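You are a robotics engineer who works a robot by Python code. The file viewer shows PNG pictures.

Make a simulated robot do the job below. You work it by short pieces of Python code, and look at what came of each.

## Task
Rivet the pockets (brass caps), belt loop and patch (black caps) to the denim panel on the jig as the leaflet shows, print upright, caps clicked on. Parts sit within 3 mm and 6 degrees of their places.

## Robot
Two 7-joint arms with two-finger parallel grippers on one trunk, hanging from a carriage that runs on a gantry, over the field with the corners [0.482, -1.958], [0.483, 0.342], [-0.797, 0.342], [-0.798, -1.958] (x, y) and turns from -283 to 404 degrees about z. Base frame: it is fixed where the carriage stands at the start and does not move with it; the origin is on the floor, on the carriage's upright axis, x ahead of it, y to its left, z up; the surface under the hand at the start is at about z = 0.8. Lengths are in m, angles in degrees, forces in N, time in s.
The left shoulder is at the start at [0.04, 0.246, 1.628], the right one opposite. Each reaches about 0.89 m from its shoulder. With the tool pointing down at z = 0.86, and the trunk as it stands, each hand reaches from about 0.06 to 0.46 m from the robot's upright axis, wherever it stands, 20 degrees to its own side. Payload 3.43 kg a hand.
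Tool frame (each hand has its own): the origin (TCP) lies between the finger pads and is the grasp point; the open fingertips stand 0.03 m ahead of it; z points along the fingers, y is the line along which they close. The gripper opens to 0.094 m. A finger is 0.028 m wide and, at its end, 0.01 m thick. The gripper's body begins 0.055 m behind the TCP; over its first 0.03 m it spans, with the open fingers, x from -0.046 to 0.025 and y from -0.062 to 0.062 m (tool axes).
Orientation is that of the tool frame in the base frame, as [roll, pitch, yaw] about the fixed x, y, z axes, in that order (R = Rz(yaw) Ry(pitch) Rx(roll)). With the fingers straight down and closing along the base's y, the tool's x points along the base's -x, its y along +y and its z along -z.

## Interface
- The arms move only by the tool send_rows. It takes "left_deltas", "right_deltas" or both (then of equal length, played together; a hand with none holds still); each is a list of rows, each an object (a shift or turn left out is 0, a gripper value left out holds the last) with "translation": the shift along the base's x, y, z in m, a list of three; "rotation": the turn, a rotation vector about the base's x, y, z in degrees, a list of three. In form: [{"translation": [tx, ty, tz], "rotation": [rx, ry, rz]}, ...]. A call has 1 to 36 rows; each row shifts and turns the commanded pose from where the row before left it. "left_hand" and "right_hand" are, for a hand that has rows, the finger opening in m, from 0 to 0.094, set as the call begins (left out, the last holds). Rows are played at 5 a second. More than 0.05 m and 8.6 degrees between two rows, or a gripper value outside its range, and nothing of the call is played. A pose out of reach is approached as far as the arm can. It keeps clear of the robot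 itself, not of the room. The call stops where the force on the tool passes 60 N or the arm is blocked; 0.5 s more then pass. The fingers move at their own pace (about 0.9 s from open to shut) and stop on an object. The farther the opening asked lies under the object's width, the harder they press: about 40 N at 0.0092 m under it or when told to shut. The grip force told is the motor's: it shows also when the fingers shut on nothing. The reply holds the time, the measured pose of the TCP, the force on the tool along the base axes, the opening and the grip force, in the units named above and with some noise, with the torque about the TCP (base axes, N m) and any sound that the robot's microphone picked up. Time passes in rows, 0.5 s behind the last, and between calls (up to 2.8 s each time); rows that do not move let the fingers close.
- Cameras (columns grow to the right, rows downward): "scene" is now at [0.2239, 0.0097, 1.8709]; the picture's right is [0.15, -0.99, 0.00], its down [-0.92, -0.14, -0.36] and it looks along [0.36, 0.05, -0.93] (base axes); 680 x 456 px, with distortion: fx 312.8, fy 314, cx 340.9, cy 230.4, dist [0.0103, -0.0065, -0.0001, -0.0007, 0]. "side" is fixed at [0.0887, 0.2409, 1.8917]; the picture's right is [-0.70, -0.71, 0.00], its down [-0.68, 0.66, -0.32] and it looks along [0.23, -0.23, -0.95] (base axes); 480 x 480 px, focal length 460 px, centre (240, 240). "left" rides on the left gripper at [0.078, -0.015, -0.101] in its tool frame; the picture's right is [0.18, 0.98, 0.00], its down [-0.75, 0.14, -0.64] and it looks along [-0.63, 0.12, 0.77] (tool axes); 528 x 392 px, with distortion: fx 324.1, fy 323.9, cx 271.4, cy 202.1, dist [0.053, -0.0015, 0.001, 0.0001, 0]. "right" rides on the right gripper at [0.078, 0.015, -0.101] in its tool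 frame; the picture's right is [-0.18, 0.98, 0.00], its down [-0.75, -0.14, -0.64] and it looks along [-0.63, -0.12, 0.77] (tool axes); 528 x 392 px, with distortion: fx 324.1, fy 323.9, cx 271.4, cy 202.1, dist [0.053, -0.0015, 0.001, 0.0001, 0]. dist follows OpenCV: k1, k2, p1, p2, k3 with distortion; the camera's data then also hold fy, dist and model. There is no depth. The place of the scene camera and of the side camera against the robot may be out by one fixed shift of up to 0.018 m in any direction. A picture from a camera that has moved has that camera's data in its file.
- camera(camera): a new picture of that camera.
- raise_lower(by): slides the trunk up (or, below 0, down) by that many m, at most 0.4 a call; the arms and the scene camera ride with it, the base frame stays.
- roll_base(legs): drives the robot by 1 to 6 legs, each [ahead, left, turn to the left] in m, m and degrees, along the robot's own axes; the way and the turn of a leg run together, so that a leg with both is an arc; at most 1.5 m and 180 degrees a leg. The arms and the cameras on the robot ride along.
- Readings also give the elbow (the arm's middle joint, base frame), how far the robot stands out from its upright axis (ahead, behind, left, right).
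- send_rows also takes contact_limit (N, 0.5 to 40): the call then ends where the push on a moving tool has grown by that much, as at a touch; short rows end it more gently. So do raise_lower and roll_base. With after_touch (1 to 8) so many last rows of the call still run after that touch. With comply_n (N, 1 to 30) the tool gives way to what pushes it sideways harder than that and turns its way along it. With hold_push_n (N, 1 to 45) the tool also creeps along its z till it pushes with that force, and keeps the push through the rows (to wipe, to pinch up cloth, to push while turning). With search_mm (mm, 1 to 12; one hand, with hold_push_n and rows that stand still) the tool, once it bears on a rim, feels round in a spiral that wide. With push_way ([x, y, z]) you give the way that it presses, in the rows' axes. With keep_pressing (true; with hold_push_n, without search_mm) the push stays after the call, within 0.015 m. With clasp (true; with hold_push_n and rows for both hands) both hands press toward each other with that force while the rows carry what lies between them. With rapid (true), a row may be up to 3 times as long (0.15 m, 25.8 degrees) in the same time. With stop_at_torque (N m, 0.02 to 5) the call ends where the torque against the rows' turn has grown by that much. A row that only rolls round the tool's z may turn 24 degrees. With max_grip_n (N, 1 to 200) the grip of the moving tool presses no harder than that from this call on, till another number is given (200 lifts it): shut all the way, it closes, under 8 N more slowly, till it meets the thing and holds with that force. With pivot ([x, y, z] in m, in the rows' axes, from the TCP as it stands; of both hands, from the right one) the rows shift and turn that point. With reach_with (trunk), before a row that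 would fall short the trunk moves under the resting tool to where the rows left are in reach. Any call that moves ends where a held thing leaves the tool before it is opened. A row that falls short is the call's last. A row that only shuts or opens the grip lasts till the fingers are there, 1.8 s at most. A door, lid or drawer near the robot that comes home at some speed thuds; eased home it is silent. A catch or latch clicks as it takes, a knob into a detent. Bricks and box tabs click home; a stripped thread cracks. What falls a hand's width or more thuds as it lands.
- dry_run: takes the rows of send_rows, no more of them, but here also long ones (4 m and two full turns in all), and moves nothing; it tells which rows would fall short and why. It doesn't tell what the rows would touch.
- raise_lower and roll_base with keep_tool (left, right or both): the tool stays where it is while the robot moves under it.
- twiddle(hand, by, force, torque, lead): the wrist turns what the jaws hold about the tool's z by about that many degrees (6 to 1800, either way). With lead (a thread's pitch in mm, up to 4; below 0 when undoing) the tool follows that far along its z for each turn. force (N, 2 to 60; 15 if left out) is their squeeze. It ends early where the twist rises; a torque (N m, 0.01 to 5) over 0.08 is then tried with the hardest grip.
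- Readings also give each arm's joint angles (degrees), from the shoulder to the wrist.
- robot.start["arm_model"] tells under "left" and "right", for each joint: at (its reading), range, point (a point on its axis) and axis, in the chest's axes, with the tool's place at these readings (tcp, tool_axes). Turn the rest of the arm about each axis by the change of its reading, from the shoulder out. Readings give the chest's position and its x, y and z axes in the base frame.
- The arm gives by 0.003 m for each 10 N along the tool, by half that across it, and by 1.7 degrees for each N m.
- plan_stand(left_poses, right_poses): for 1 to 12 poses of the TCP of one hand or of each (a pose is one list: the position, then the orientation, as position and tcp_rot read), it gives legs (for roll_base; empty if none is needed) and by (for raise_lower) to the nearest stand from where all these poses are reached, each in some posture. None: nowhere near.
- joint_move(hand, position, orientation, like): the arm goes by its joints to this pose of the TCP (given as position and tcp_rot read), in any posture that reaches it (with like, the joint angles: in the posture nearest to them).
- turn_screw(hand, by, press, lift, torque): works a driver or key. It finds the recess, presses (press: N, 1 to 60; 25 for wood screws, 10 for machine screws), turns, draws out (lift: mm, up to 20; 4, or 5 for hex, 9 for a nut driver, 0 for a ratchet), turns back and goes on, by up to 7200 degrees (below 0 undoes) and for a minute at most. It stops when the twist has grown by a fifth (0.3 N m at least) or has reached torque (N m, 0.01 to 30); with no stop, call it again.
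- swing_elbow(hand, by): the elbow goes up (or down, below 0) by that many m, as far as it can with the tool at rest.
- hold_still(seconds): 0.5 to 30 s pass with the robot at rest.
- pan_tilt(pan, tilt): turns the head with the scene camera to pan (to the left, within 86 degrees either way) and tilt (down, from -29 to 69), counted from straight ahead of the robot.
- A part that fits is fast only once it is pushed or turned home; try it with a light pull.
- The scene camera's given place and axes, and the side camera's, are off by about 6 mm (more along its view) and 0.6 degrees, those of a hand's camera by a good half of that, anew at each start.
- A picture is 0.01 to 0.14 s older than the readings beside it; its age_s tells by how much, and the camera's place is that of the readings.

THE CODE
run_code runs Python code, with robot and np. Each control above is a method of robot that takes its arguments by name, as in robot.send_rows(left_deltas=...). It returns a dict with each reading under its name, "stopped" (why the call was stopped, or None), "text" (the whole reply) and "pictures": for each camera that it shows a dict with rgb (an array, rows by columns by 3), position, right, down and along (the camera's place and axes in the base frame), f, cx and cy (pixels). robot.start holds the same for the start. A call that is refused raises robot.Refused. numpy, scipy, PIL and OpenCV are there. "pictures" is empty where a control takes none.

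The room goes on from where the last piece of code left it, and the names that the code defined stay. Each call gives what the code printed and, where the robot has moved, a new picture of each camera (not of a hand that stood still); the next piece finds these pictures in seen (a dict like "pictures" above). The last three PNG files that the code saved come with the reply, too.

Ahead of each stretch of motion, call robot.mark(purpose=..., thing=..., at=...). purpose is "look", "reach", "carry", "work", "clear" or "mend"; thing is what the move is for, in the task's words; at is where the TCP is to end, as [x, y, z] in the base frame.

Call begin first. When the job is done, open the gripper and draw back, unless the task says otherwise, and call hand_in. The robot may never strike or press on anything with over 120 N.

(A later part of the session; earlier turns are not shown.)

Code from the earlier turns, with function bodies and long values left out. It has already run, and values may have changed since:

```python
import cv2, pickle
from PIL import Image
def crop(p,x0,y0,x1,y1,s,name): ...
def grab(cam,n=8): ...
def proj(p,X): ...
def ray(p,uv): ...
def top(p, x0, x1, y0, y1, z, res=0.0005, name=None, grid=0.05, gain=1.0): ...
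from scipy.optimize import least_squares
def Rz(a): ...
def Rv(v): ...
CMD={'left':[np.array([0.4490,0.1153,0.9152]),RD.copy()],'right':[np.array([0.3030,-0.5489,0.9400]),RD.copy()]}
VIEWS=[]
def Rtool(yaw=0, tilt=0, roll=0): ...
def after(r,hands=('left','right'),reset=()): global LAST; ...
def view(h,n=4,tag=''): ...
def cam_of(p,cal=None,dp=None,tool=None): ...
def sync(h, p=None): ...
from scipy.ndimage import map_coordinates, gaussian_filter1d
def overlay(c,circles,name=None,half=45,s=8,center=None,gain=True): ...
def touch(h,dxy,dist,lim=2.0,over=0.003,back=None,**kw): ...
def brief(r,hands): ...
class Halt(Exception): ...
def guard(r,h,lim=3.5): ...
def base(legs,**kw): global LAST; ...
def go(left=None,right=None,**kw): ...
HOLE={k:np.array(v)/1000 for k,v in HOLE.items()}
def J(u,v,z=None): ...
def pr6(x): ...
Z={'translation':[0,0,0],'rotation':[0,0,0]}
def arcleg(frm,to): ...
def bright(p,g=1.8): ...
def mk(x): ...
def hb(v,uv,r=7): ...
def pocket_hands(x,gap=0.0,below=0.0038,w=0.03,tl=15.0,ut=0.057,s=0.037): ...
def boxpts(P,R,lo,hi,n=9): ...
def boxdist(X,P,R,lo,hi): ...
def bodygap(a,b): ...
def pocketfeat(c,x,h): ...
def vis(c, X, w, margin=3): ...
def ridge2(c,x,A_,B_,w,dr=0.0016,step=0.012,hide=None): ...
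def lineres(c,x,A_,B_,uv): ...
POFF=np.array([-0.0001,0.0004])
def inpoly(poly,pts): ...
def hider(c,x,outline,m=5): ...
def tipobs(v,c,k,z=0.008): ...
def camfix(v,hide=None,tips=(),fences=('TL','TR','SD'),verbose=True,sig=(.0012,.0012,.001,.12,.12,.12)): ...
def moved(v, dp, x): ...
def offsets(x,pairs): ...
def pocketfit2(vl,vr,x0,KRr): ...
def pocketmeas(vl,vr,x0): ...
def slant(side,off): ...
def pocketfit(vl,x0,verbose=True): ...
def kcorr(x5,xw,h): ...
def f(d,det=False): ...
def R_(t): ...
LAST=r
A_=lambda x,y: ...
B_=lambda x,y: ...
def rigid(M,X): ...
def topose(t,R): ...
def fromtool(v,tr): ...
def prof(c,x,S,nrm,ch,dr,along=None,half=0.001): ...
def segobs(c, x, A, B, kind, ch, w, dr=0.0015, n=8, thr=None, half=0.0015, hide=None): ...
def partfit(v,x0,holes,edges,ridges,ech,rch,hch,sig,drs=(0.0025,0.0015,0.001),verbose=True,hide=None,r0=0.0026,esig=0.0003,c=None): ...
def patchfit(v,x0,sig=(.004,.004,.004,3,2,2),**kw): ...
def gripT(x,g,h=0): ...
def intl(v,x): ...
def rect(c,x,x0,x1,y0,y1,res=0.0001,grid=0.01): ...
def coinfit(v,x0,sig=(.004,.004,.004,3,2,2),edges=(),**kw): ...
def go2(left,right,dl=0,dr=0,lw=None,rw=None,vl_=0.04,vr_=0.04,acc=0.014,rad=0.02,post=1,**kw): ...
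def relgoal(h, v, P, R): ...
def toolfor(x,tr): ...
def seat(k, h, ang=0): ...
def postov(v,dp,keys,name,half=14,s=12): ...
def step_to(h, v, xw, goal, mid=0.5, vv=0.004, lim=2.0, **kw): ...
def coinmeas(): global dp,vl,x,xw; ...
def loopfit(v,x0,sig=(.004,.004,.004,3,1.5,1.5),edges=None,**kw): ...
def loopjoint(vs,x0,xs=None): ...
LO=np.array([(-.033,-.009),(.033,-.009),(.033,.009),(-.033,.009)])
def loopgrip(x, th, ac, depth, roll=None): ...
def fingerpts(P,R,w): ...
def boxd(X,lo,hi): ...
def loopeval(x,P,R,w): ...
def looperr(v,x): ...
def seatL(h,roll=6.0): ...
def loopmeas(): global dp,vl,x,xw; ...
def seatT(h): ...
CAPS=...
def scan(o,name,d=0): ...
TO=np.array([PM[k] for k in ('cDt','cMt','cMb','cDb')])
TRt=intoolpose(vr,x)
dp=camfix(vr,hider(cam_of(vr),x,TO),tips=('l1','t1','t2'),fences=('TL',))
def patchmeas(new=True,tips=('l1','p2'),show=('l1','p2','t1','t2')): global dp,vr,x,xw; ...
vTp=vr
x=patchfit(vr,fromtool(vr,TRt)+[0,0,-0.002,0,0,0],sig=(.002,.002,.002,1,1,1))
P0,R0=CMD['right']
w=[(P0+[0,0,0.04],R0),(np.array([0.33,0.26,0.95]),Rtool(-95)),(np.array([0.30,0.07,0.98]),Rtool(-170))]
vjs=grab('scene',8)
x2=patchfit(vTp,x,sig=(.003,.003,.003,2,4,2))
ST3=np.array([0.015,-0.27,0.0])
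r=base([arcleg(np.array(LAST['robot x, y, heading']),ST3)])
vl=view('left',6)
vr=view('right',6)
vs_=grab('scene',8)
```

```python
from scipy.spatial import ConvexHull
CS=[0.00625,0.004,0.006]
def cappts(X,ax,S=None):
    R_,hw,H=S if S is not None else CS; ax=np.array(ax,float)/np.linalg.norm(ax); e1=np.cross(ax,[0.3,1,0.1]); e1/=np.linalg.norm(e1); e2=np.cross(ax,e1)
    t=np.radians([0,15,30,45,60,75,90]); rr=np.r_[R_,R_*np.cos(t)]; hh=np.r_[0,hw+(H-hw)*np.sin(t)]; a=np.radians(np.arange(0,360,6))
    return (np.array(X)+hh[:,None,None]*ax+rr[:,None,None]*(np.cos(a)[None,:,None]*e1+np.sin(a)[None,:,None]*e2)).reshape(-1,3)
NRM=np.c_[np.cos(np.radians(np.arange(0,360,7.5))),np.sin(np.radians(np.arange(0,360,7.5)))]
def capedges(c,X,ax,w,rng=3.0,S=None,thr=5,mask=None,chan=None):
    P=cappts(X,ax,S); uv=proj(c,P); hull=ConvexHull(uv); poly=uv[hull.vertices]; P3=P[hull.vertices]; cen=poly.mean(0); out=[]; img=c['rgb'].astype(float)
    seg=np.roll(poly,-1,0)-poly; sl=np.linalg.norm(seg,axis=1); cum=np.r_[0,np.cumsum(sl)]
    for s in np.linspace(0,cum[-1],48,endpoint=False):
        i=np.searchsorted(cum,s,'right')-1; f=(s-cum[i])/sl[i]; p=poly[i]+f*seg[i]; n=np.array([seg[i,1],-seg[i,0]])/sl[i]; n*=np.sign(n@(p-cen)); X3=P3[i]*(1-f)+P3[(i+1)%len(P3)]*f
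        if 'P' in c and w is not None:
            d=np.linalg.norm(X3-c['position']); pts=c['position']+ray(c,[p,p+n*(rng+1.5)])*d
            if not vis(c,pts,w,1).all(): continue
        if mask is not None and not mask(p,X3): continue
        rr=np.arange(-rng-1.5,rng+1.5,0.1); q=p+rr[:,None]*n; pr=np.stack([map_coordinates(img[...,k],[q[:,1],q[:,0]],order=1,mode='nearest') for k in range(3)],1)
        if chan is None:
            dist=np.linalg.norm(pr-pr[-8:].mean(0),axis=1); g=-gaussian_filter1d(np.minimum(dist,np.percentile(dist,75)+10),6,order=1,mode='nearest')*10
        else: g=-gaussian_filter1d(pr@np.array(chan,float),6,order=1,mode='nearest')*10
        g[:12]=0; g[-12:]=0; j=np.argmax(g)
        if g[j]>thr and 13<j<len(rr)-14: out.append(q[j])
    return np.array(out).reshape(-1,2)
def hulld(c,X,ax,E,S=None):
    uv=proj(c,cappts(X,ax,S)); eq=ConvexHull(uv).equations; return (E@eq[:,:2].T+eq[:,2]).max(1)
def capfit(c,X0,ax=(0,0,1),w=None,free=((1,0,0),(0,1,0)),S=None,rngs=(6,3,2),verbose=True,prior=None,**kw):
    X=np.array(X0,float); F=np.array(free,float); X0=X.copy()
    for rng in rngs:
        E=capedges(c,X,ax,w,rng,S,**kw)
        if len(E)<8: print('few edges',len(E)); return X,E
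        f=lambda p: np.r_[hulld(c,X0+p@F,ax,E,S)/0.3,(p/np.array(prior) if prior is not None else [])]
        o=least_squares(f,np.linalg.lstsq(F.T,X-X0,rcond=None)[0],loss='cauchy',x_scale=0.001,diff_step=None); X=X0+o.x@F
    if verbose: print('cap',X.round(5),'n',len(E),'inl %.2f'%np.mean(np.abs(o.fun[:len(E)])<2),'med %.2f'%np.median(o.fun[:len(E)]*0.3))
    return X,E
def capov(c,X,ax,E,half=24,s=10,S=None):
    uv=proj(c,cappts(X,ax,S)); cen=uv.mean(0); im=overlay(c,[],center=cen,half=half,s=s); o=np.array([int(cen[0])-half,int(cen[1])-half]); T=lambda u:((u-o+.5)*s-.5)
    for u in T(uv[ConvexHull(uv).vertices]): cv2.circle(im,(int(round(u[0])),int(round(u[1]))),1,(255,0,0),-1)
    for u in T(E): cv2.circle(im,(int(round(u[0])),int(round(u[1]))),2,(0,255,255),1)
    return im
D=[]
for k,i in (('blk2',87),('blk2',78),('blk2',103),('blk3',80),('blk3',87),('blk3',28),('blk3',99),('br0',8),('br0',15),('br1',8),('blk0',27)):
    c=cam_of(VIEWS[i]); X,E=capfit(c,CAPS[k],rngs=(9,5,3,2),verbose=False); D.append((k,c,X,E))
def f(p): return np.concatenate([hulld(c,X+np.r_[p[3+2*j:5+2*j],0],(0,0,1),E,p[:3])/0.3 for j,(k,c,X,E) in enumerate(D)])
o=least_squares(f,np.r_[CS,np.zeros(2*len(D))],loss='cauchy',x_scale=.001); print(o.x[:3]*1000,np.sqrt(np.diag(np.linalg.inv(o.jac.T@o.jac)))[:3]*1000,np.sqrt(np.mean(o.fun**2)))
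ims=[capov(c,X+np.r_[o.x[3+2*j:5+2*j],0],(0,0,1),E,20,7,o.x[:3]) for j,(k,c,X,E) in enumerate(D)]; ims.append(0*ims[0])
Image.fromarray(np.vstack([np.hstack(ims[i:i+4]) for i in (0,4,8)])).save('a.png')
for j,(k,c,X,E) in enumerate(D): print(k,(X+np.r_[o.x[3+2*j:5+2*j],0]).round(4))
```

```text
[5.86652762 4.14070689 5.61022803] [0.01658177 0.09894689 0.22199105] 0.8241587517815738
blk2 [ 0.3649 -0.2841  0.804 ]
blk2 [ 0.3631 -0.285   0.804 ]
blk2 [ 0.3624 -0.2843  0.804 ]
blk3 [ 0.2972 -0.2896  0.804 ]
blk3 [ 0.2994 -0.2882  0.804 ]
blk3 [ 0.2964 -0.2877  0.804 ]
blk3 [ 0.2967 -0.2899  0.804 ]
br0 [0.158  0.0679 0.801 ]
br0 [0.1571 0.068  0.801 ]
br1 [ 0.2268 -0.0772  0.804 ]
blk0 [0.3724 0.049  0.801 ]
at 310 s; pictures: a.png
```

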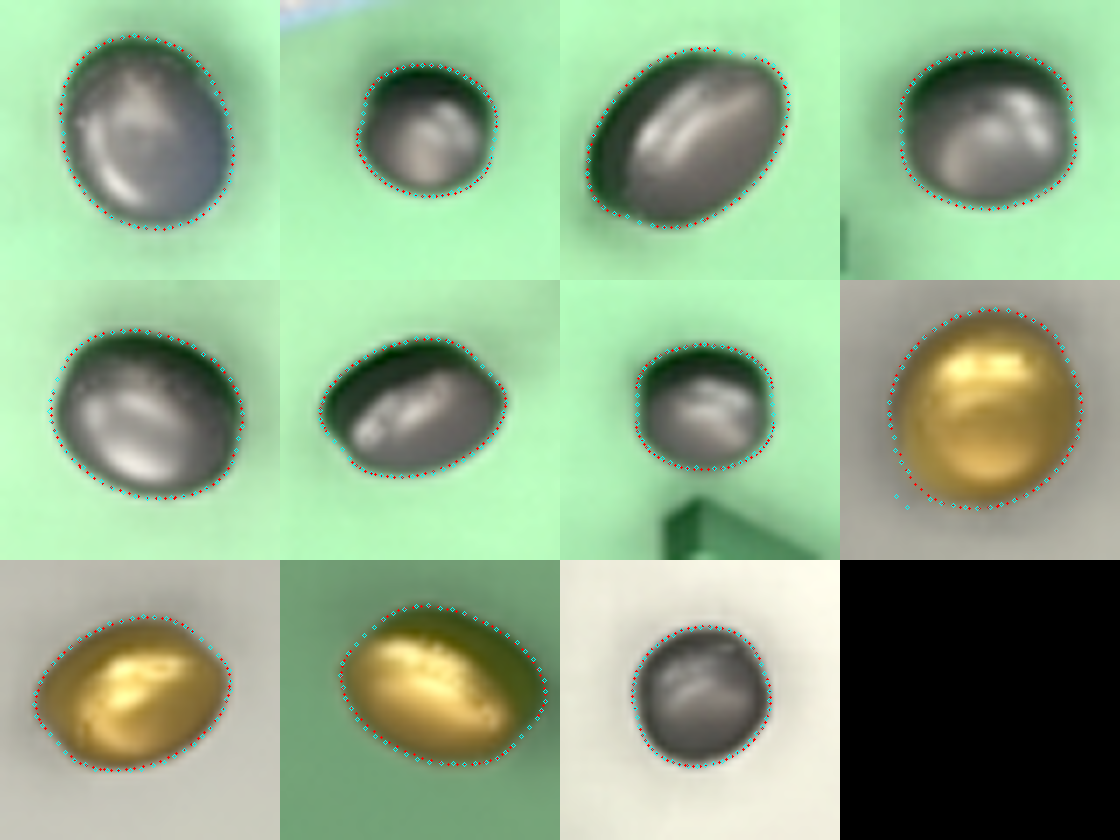

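```python
CS=[0.00587,0.0041,0.0057]; GX=0.006
CAPS.update(blk0=(0.3724,0.049,0.801),br0=(0.158,0.068,0.801),blk2=(0.3632,-0.2845,0.804),blk3=(0.2972,-0.2888,0.804),br1=(0.2275,-0.0735,0.804))
def caphover(k,yaw,via=(),w=0.020,h=0.010,thing='black cap',v=0.04,gx=None,hand='left'):
    gx=GX if gx is None else gx
    X=np.array(CAPS[k]); R=Rtool(yaw); P=X-R@[gx,0,0.030]
    robot.mark(purpose='reach',thing=thing,at=[float(a) for a in P+[0,0,0.001]])
    r=go(**{hand:list(via)+[(P+[0,0,h+0.03],R),(P+[0,0,h],R)],hand[0]+'w':w},v=v,acc=0.009,rad=0.025,post=1); guard(r,hand)
    vv=view(hand,6); c=cam_of(vv); X2,E=capfit(c,X,w=vv['w'],rngs=(9,5,3,2)); t=c['R'].T@(X2-c['P']); print('cap in tool',(t*1000).round(2))
    Image.fromarray(capov(c,X2,(0,0,1),E,45,7)).save('a.png')
    return vv,X2,t
vl,Xc,tc=caphover('blk0',-88)
```

```text
left t 312.4 pos [0.3737, 0.0443, 0.8412] rot [-179.9, -0.1, 91.9] F [-0.5, -0.6, -0.2] T [0.0, -0.02, 0.02] w 0.0211 g 0.1 q [  57   51 -108   92  -46  -22   38]
cap [0.37281 0.05063 0.801  ] n 48 inl 0.81 med -0.21
cap in tool [ 6.39 -0.04 39.65]
at 312 s; pictures: scene, left, side, a.png
```

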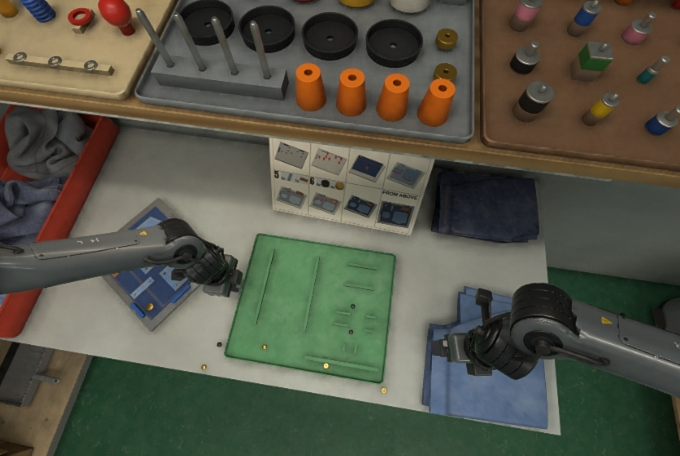

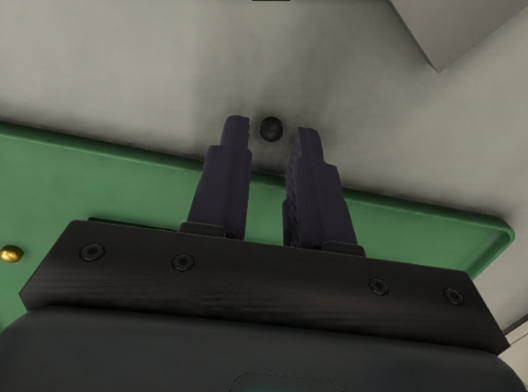

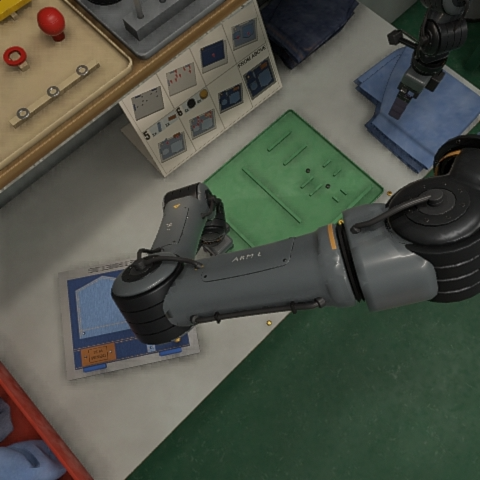

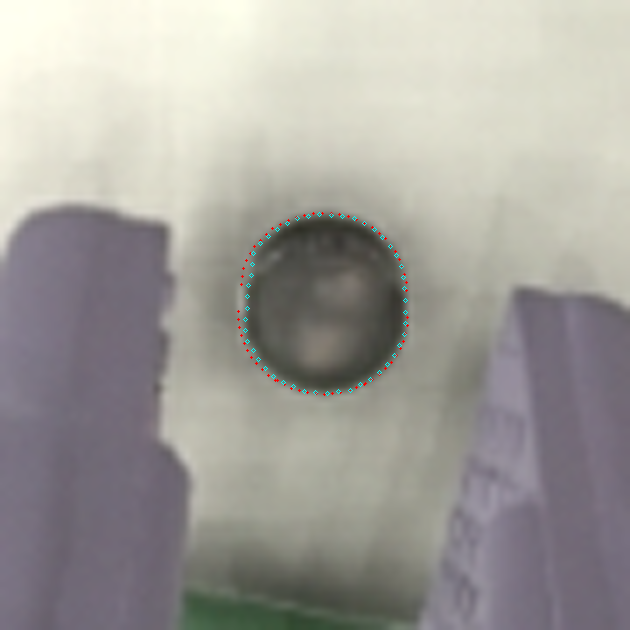

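```python
def capfit(c,X0,ax=(0,0,1),w=None,free=((1,0,0),(0,1,0)),S=None,rngs=(6,3,2),verbose=True,prior=None,b0=-0.3,bs=0.3,**kw):
    X=np.array(X0,float); F=np.array(free,float); X0=X.copy(); n=len(F)
    for rng in rngs:
        E=capedges(c,X,ax,w,rng,S,**kw)
        if len(E)<8: print('few edges',len(E)); return X,E
        f=lambda p: np.r_[(hulld(c,X0+p[:n]@F/1000,ax,E,S)-p[n])/0.3,(p[n]-b0)/bs,(p[:n]/1000/np.array(prior) if prior is not None else [])]
        o=least_squares(f,np.r_[np.linalg.lstsq(F.T,X-X0,rcond=None)[0]*1000,b0],loss='cauchy',diff_step=None); X=X0+o.x[:n]@F/1000
    if verbose: print('cap',X.round(5),'n',len(E),'inl %.2f'%np.mean(np.abs(o.fun[:len(E)])<2),'bias %.2f'%o.x[n])
    return X,E
CAPT={}
def cappick(vv,t,hand='left',F=30,back=0.0016,gx=None):
    gx=GX if gx is None else gx
    c=cam_of(vv); d=c['R']@[t[0]-gx,t[1],0]
    r=touch(hand,d[:2],t[2]-0.030,lim=2.0,over=0.003,back=back)
    if not r['stopped']: print('no touch')
    r=robot.send_rows(**{hand+'_deltas':[Z]*3,hand+'_hand':0.0},max_grip_n=F); after(r); brief(r,[hand]); return r
c=cam_of(vl); Xc,E=capfit(c,Xc,w=vl['w'],rngs=(3,2)); tc=c['R'].T@(Xc-c['P']); print(tc)
r=cappick(vl,tc)
vl=view('left',6); c=cam_of(vl); X=c['P']+c['R']@[GX,0,0.031]; X2,E=capfit(c,X,w=vl['w'],free=[c['R'][:,0],c['R'][:,1]],rngs=(5,3,2)); print((c['R'].T@(X2-c['P'])*1000).round(2))
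Image.fromarray(capov(c,X2,(0,0,1),E,30,12)).save('a.png')
```

```text
cap [0.37292 0.05066 0.801  ] n 48 inl 0.96 bias -0.30
[6.42095285e-03 7.00264113e-05 3.96481651e-02]
left t 314.4 pos [0.373, 0.0433, 0.83] rot [-179.9, -0.1, 91.9] F [-0.5, 1.0, 1.0] T [0.01, -0.02, -0.03] w 0.0243 g 0.2 q [  56   50 -108   91  -45  -22   37]
STOPPED stopped in row 7 (left hand): the force on the tool changed by as much as was asked; the commanded pose now li
left t 315.8 pos [0.3731, 0.0423, 0.8307] rot [-179.9, -0.1, 91.9] F [0.1, 0.1, -0.1] T [0.04, -0.01, -0.04] w 0.0106 g 28.1 q [  56   50 -108   90  -45  -21   37]
cap [0.37294 0.04896 0.79878] n 17 inl 1.00 bias -0.05
[ 5.65  0.09 31.  ]
at 316 s; pictures: scene, left, side, a.png
```

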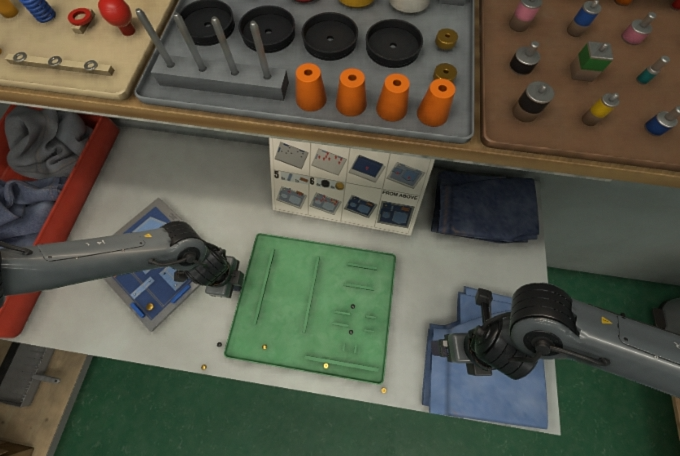

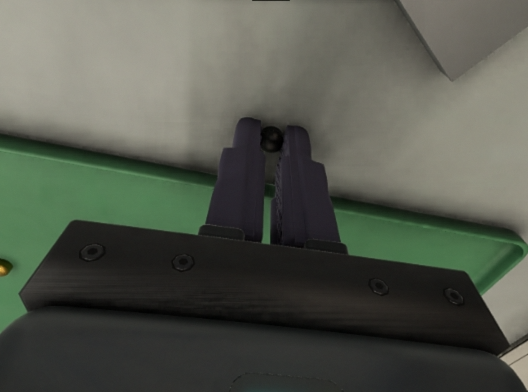

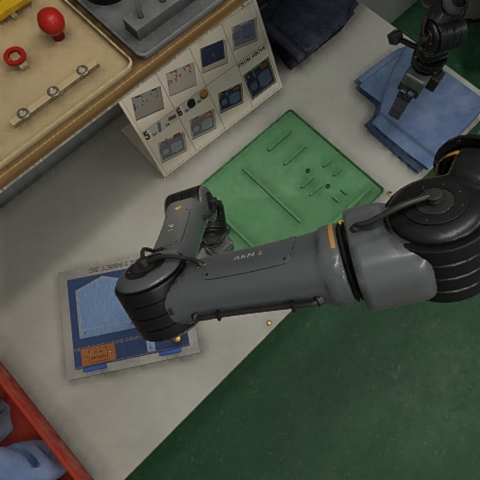

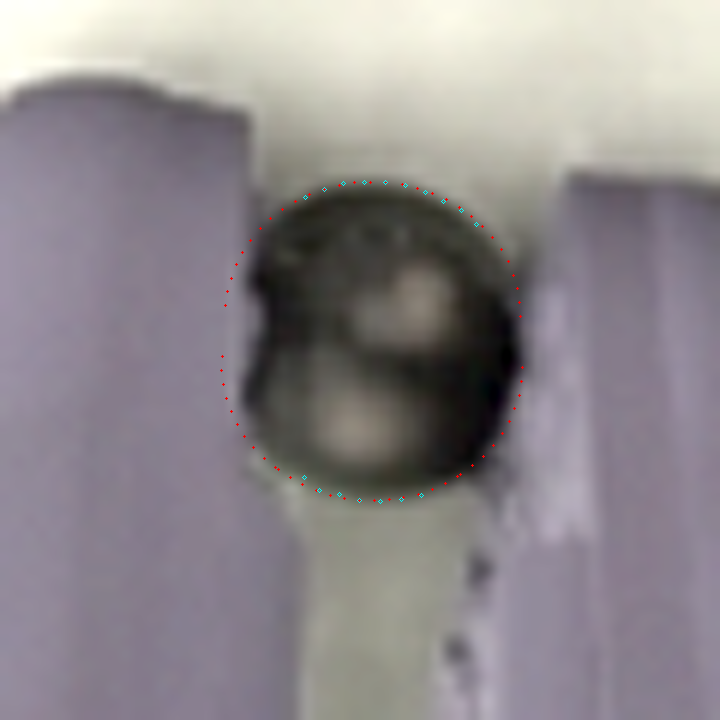

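```python
def capintool(vv,z=0.032,x0=None,show='b.png',**kw):
    c=cam_of(vv); X=c['P']+c['R']@[GX if x0 is None else x0,0,z]; X2,E=capfit(c,X,ax=-c['R'][:,2],w=vv['w'],free=[c['R'][:,0],c['R'][:,1]],rngs=(5,3,2),prior=[.003,.0004],**kw); t=c['R'].T@(X2-c['P']); print('cap in tool',(t*1000).round(2))
    if show: Image.fromarray(capov(c,X2,-c['R'][:,2],E,30,10)).save(show)
    return t
CT=capintool(vl)
ZTIP=0.820
def tip(k): return J(*(HOLE[k]+POFF+PCOR.get(k,0)),ZTIP)
PCOR={}
def capcarry(k,yaw,CT,via=(),h=0.016,thing='black cap',hand='left',v=0.04,lift=0.035):
    R=Rtool(yaw); P=tip(k)-R@CT; P0,R0=CMD[hand]
    robot.mark(purpose='carry',thing=thing,at=[float(a) for a in P-[0,0,0.005]])
    w=([(P0+[0,0,lift],R0)] if lift else [])+list(via)+[(P+[0,0,h+0.025],R),(P+[0,0,h],R)]
    r=go(**{hand:w},v=v,acc=0.008,rad=0.025,post=1); guard(r,hand); return view(hand,8)
vl=capcarry('t2',-65,CT); crop(bright(vl),0,0,528,392,2,'a.png')
```

```text
cap [0.37303 0.04842 0.79778] n 17 inl 1.00 bias 0.05
cap in tool [ 5.11  0.16 32.  ]
left t 319.3 pos [0.3932, 0.4172, 0.8675] rot [179.9, 0.2, 114.8] F [0.6, 0.5, 0.8] T [0.01, -0.01, -0.05] w 0.0106 g 28.4 q [  55   57 -109   35  -42   25   17]
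at 319 s; pictures: scene, left, side, b.png, a.png
```

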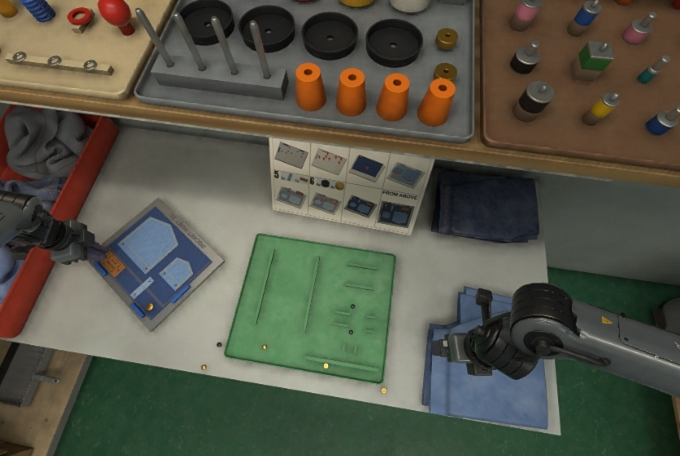

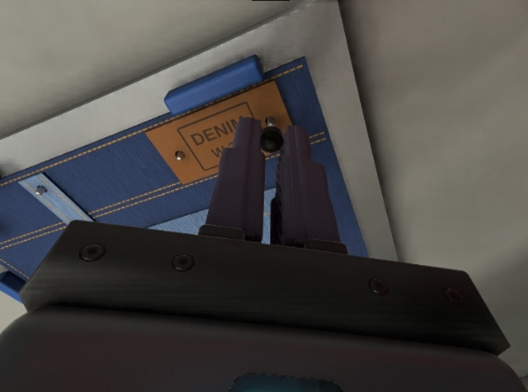

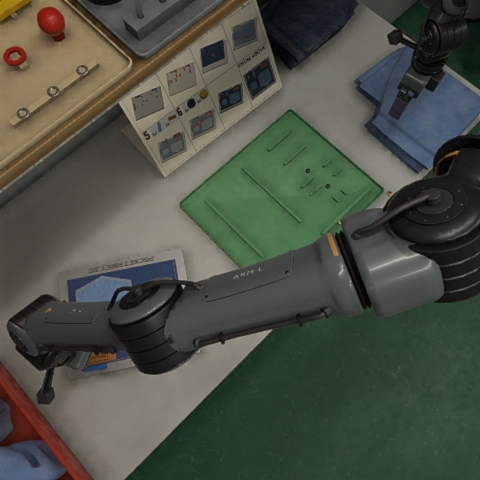

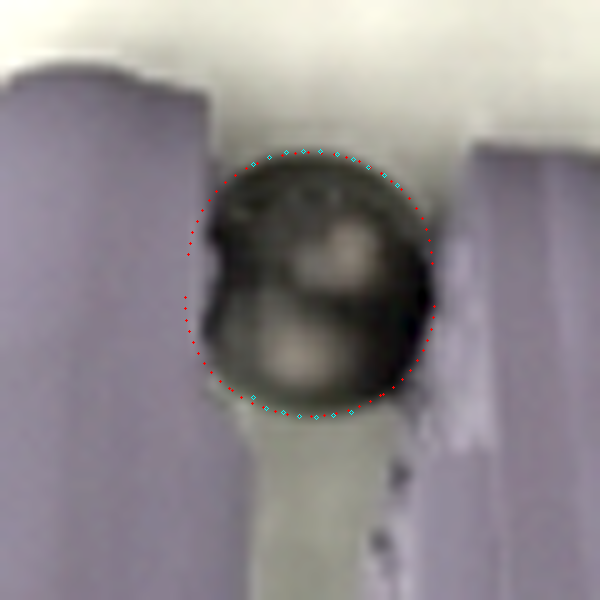

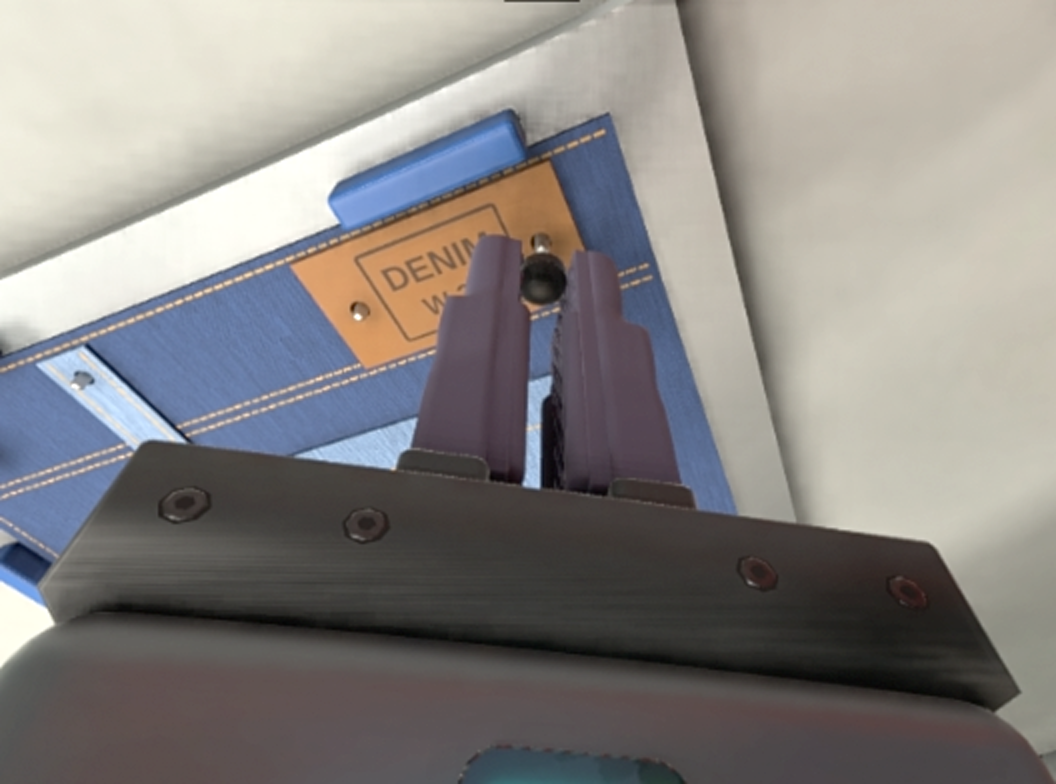

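```python
def parts_hider(c):
    hs=[hider(c,seatT(0.002),TO,3),hider(c,seatL(0.002,0),LO,3)]
    return lambda X: hs[0](X)|hs[1](X)
DONE={}
def jigreg(vv,verbose=True,skip=()):
    c=cam_of(vv); tips=[k for k in ('c1','c2','l1','l2','p1','p2','t1','t2') if k not in DONE and k not in skip and vis(c,tip(k),vv['w'],6)[0] and np.linalg.norm(proj(c,tip(k))[0]-proj(c,c['P']+c['R']@(CT-[0,0,0.003]))[0])>15]
    fences=[k for k in ('TL','TR','SD')]
    if verbose: print('tips',tips)
    return camfix(vv,parts_hider(c),tips=tips,fences=fences,verbose=verbose,sig=(.0015,.0015,.0012,.15,.15,.2)),tips
def capoff(vv,k,CT,dp):
    c=cam_of(vv); P=c['P']+dp[:3]; R=Rv(dp[3:])@c['R']; X=P+R@CT; e=tip(k)-X
    print('to go (tool x,y / down) mm',np.round(R.T@e*1000,2),'tool tilt',np.round(np.degrees(R[:2,2]),2)); return e
dp,tips=jigreg(vl); e=capoff(vl,'t2',CT,dp); postov(vl,dp,tips,'a.png')
```

```text
tips ['l1', 't1', 't2']
camfix left [ 0.39  0.6  -0.22 -0.04  0.02 -0.05] [(8, -0.5), (6, 0.1), (7, -0.0), (58, 0.1), (11, 0.4), (2, 0.1), (2, 0.6), (2, 1.1)]
to go (tool x,y / down) mm [-1.2   0.61 14.69] tool tilt [ 0.18 -0.21]
at 319 s; pictures: a.png
```

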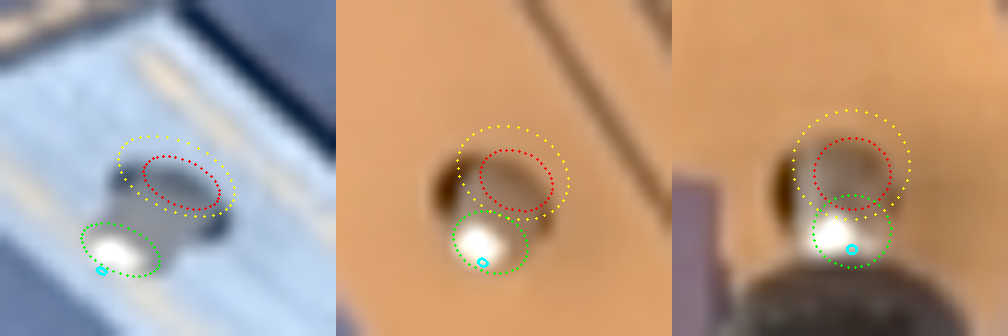

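```python
PCOR['t2']=np.array([-0.0002,0.0001])
def capstep(e,h,turn=0,hand='left',vv=0.004,lim=2.5,mid=0.4,level=None,post=2):
    P0,R0=CMD[hand]; R1=Rz(turn)@R0
    if level is not None: R1=level@R1
    d=e+[0,0,h]+R0@CT-R1@CT
    return go(**{hand:[(P0+d*[1,1,mid],R1),(P0+d,R1)]},v=vv,acc=0.0015,rad=0.003,post=post,contact_limit=lim)
e=capoff(vl,'t2',CT,dp)
r=capstep(e,0.0028,turn=10,vv=0.008); print(r.get('left_mean force'))
vl=view('left',8); dp,tips=jigreg(vl); e=capoff(vl,'t2',CT,dp); postov(vl,dp,tips,'a.png')
```

```text
to go (tool x,y / down) mm [-1.22  0.38 14.69] tool tilt [ 0.18 -0.21]
left t 322.6 pos [0.3961, 0.4161, 0.857] rot [179.9, 0.3, 125.2] F [0.6, -0.1, -0.2] T [0.04, 0.02, 0.01] w 0.0106 g 28.2 q [  52   54 -106   29  -43   26   25]
[-0.12, -0.01, 0.32]
tips ['t1']
camfix left [-0.44 -0.8  -0.51  0.01 -0.01 -0.13] [(7, -0.5), (7, 0.1), (6, -0.0), (64, 0.1), (2, 0.6)]
to go (tool x,y / down) mm [1.29 0.58 3.46] tool tilt [ 0.3  -0.22]
at 323 s; pictures: scene, left, side, a.png
```

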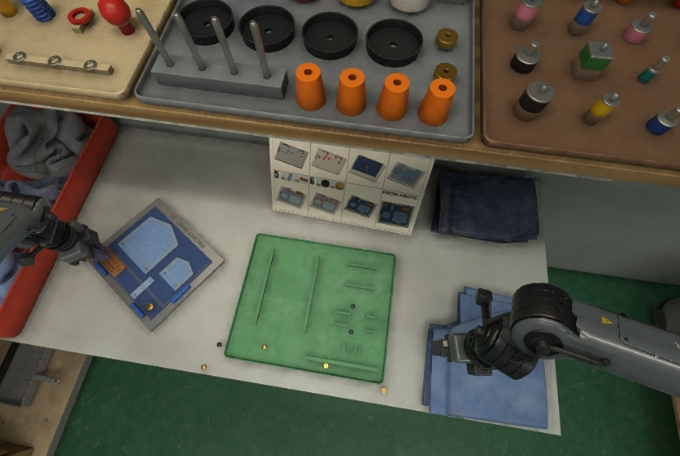

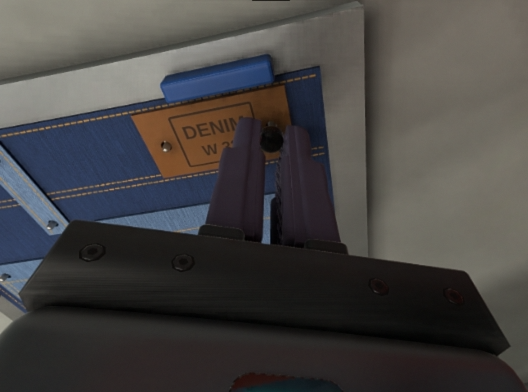

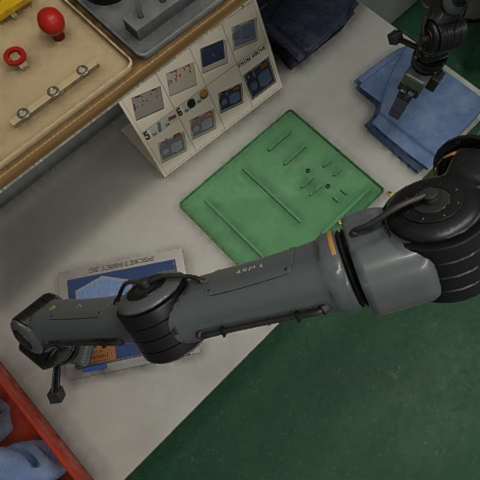

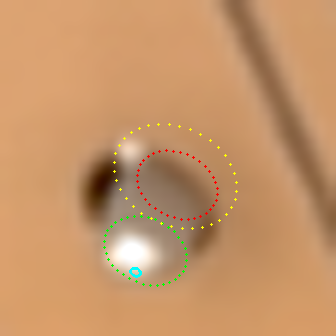

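```python
e2=e*[0.7,0.7,1]
r=capstep(e2,-0.0045,vv=0.0015,lim=3.0,mid=0.3,post=0); print(r['text'][-400:] if False else '')
vl=view('left',8); dp,tips=jigreg(vl); e=capoff(vl,'t2',CT,dp); crop(bright(vl),200,70,340,190,7,'a.png')
```

```text
left t 324.2 pos [0.3948, 0.4171, 0.8486] rot [179.9, 0.3, 125.1] F [-1.1, 0.0, -0.2] T [-0.03, 0.04, -0.01] w 0.0106 g 28.3 q [  51   51 -109   23  -41   30   26]

tips ['t1']
camfix left [  0.96  -6.6  -13.12  -0.13  -0.1    0.6 ] [(9, 0.0), (5, 0.3), (106, 0.3), (2, 0.4)]
to go (tool x,y / down) mm [  4.98   2.8  -17.2 ] tool tilt [ 0.31 -0.3 ]
at 324 s; pictures: scene, left, side, a.png
```

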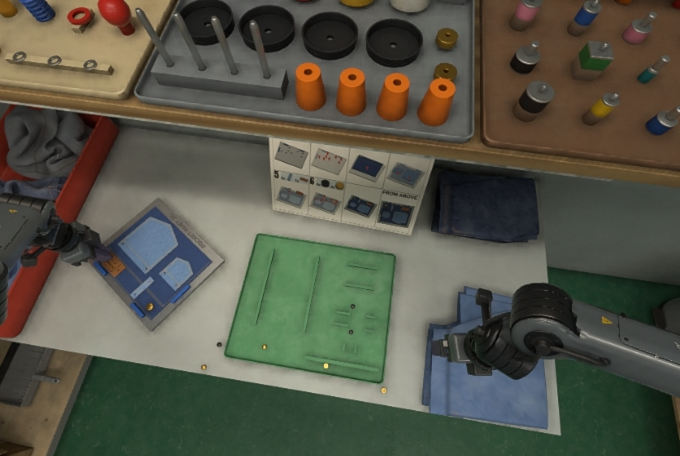

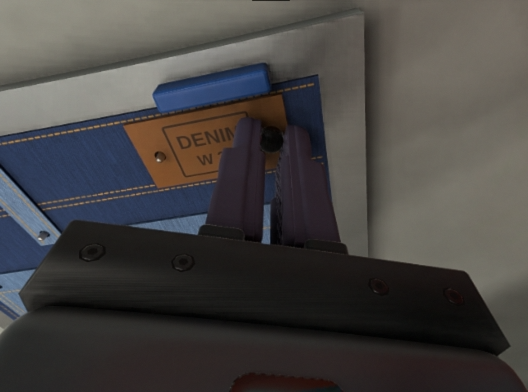

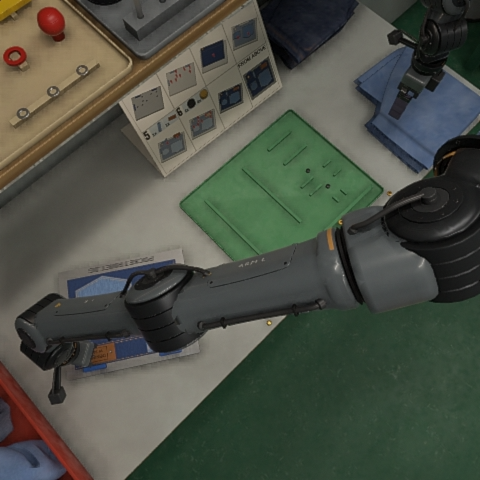

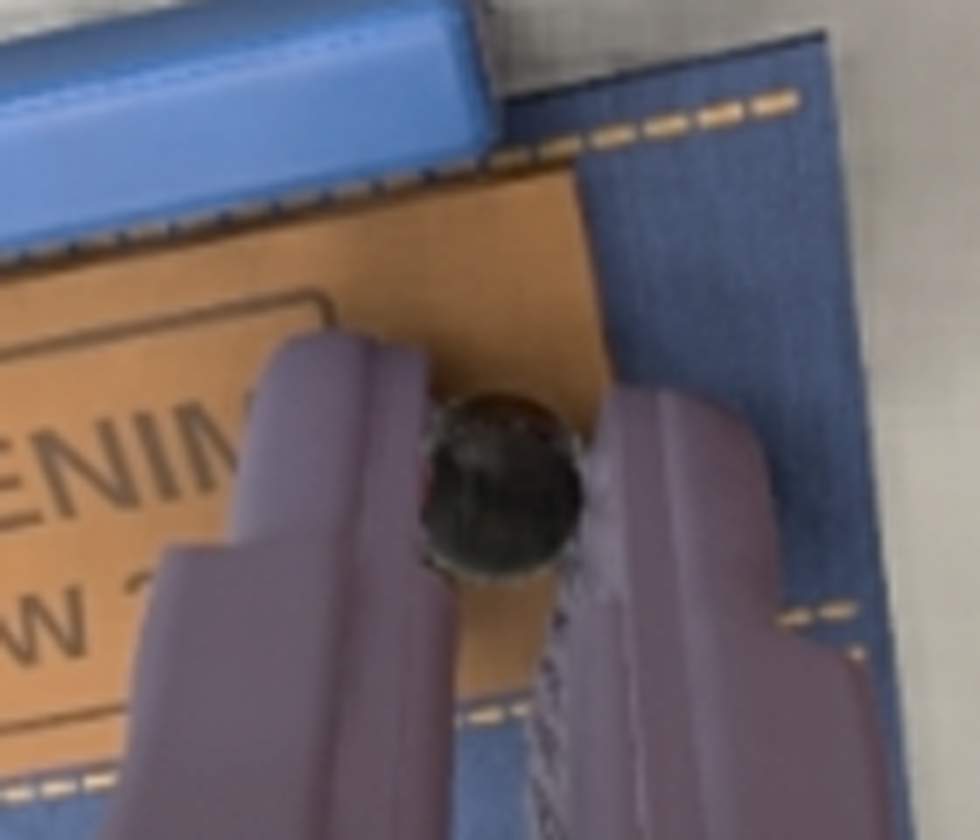

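```python
robot.mark(purpose='work',thing='black cap',at=[float(a) for a in CMD['left'][0]-[0,0,0.0015]])
r=robot.send_rows(left_deltas=[Z]*6,hold_push_n=25); after(r,reset=('left',)); print(r['text'])
vl=view('left',8); crop(bright(vl),200,70,340,190,7,'a.png')
```

```text
time_s: 325.6
left_position: [0.3969, 0.4177, 0.8464]
left_tcp_rot: [-179.6, 0.5, 125.5]
left_wrist_force: [-5.9, -10.8, 26.5]
left_mean force: [-4.69, -9.16, 22.14]
left_wrist_torque: [-0.19, 0.3, 0.02]
left_gripper_width: 0.0106
left_grasp_force: 28.3
left_joint angles: [49.9, 47.8, -111.7, 18.1, -40.2, 34.4, 27.7]
left_elbow: [0.2441, 0.2076, 1.262]
right_position: [0.2909, -0.5118, 0.9793]
right_tcp_rot: [-179.8, -0.3, 9.8]
right_wrist_force: [0.0, 0.4, 1.0]
right_mean force: [-0.02, 0.24, 0.19]
right_wrist_torque: [-0.02, 0.0, -0.02]
right_gripper_width: 0.0812
right_grasp_force: 0.0
right_joint angles: [66.1, 56.1, -104.7, 127.0, -68.6, -31.2, -33.5]
right_elbow: [0.2461, -0.7827, 1.3412]
left joints allow a turn about the tool's z of: [230.0, -140.0]
trunk travel left (down, up): [-0.587, 0.194]
robot x, y, heading: [0.0155, -0.2697, -0.4]
stands out: [0.433, 0.094, 0.769, 0.582]
chest position: [0.0162, -0.2679, 1.4331]
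chest axes: [[1.0, -0.0052, 0.0002], [0.0052, 1.0, 0.0003], [-0.0002, -0.0003, 1.0]]
head pan, tilt: [8.7, 68.8]
heard: snap
at 326 s; pictures: scene, side, a.png
```

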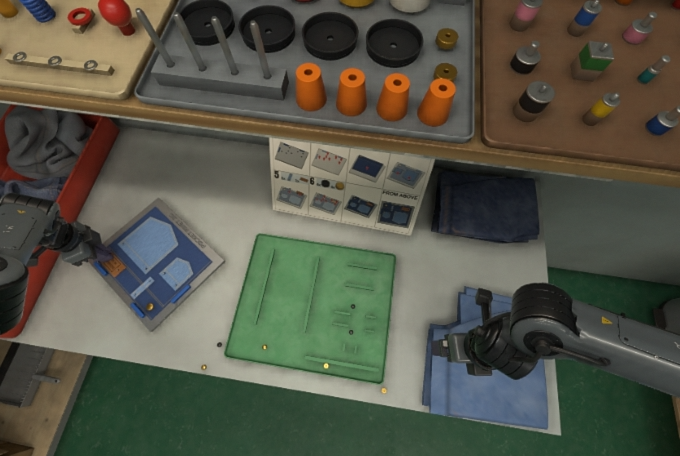

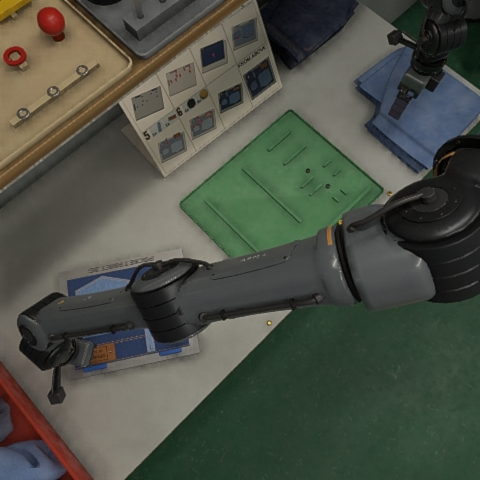

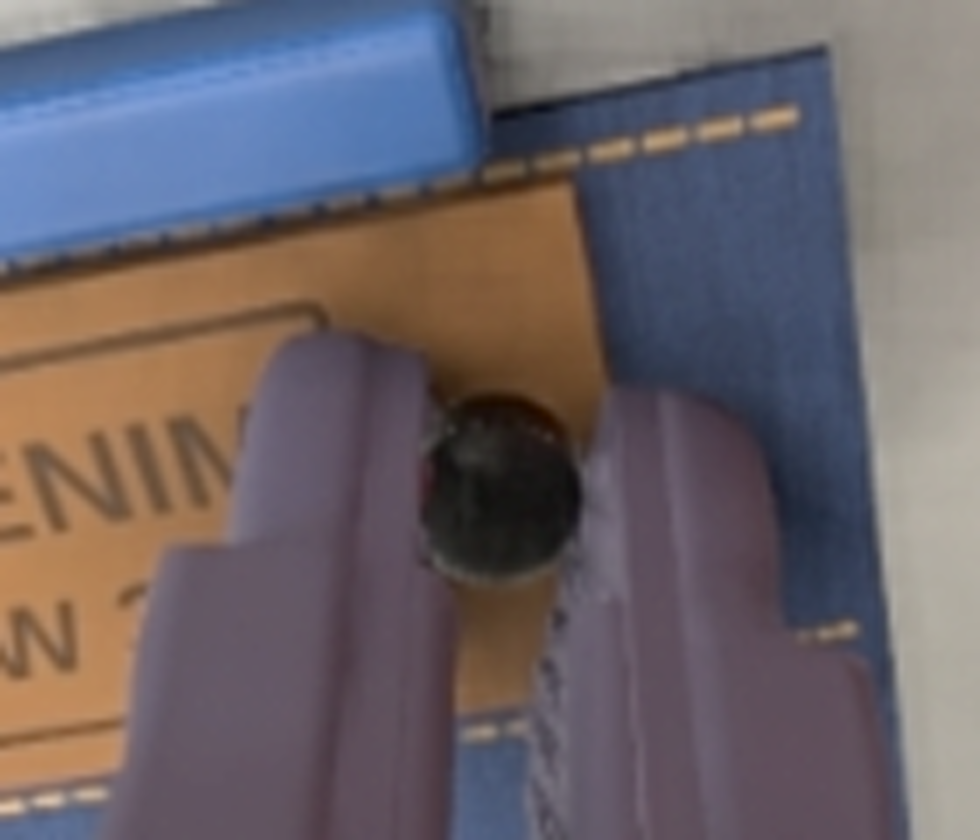

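```python
DONE['t2']='blk0'
r=robot.hold_still(seconds=0.5); after(r,reset=('left',)); brief(r,['left']); print(r['left_mean force'])
```

```text
left t 326.1 pos [0.3969, 0.4177, 0.8464] rot [-179.6, 0.5, 125.5] F [-4.8, -10.1, 24.9] T [-0.2, 0.25, 0.05] w 0.0106 g 27.7 q [  50   48 -112   18  -40   34   28]
[-5.12, -10.45, 25.34]
at 326 s; pictures: scene, side
```

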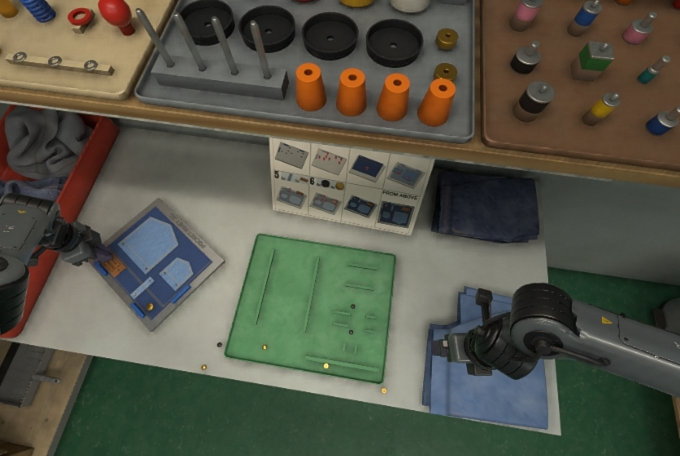

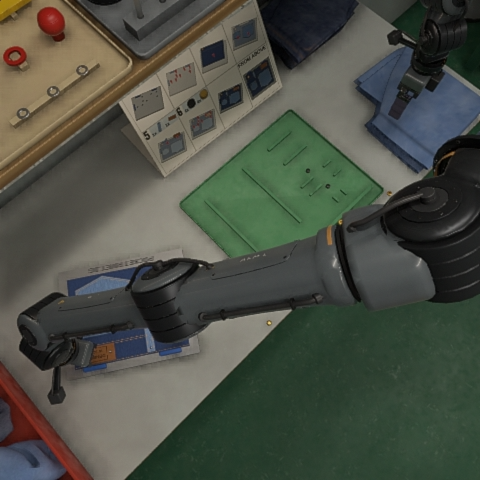

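```python
robot.mark(purpose='clear',thing='black cap',at=[float(a) for a in CMD['left'][0]+[0,0,0.03]])
r=robot.send_rows(left_deltas=[Z]*4,hold_push_n=2); after(r,reset=('left',)); brief(r,['left']); print(r.get('left_mean force'))
if np.linalg.norm(r['left_wrist_force'])>6: raise Halt('still loaded')
P0,R0=CMD['left']
r=go(left=[(P0+[0,0,0.02],R0)],lw=0.018,pre=2,v=0.008,acc=0.002); guard(r,'left')
vl=view('left',8); sync('left',vl); crop(bright(vl),100,20,400,220,4,'a.png')
```

```text
left t 327.2 pos [0.3961, 0.4168, 0.8466] rot [180.0, 0.4, 125.2] F [-0.4, -2.8, 2.8] T [-0.09, 0.0, 0.05] w 0.0106 g 29.0 q [  50   49 -109   20  -41   32   26]
[0.0, -2.41, 3.2]
left t 329.6 pos [0.3971, 0.4164, 0.8646] rot [180.0, 0.4, 125.2] F [-1.3, -1.0, 0.2] T [0.0, -0.02, -0.02] w 0.0177 g 0.1 q [  52   55 -104   30  -45   24   23]
at 330 s; pictures: scene, left, side, a.png
```

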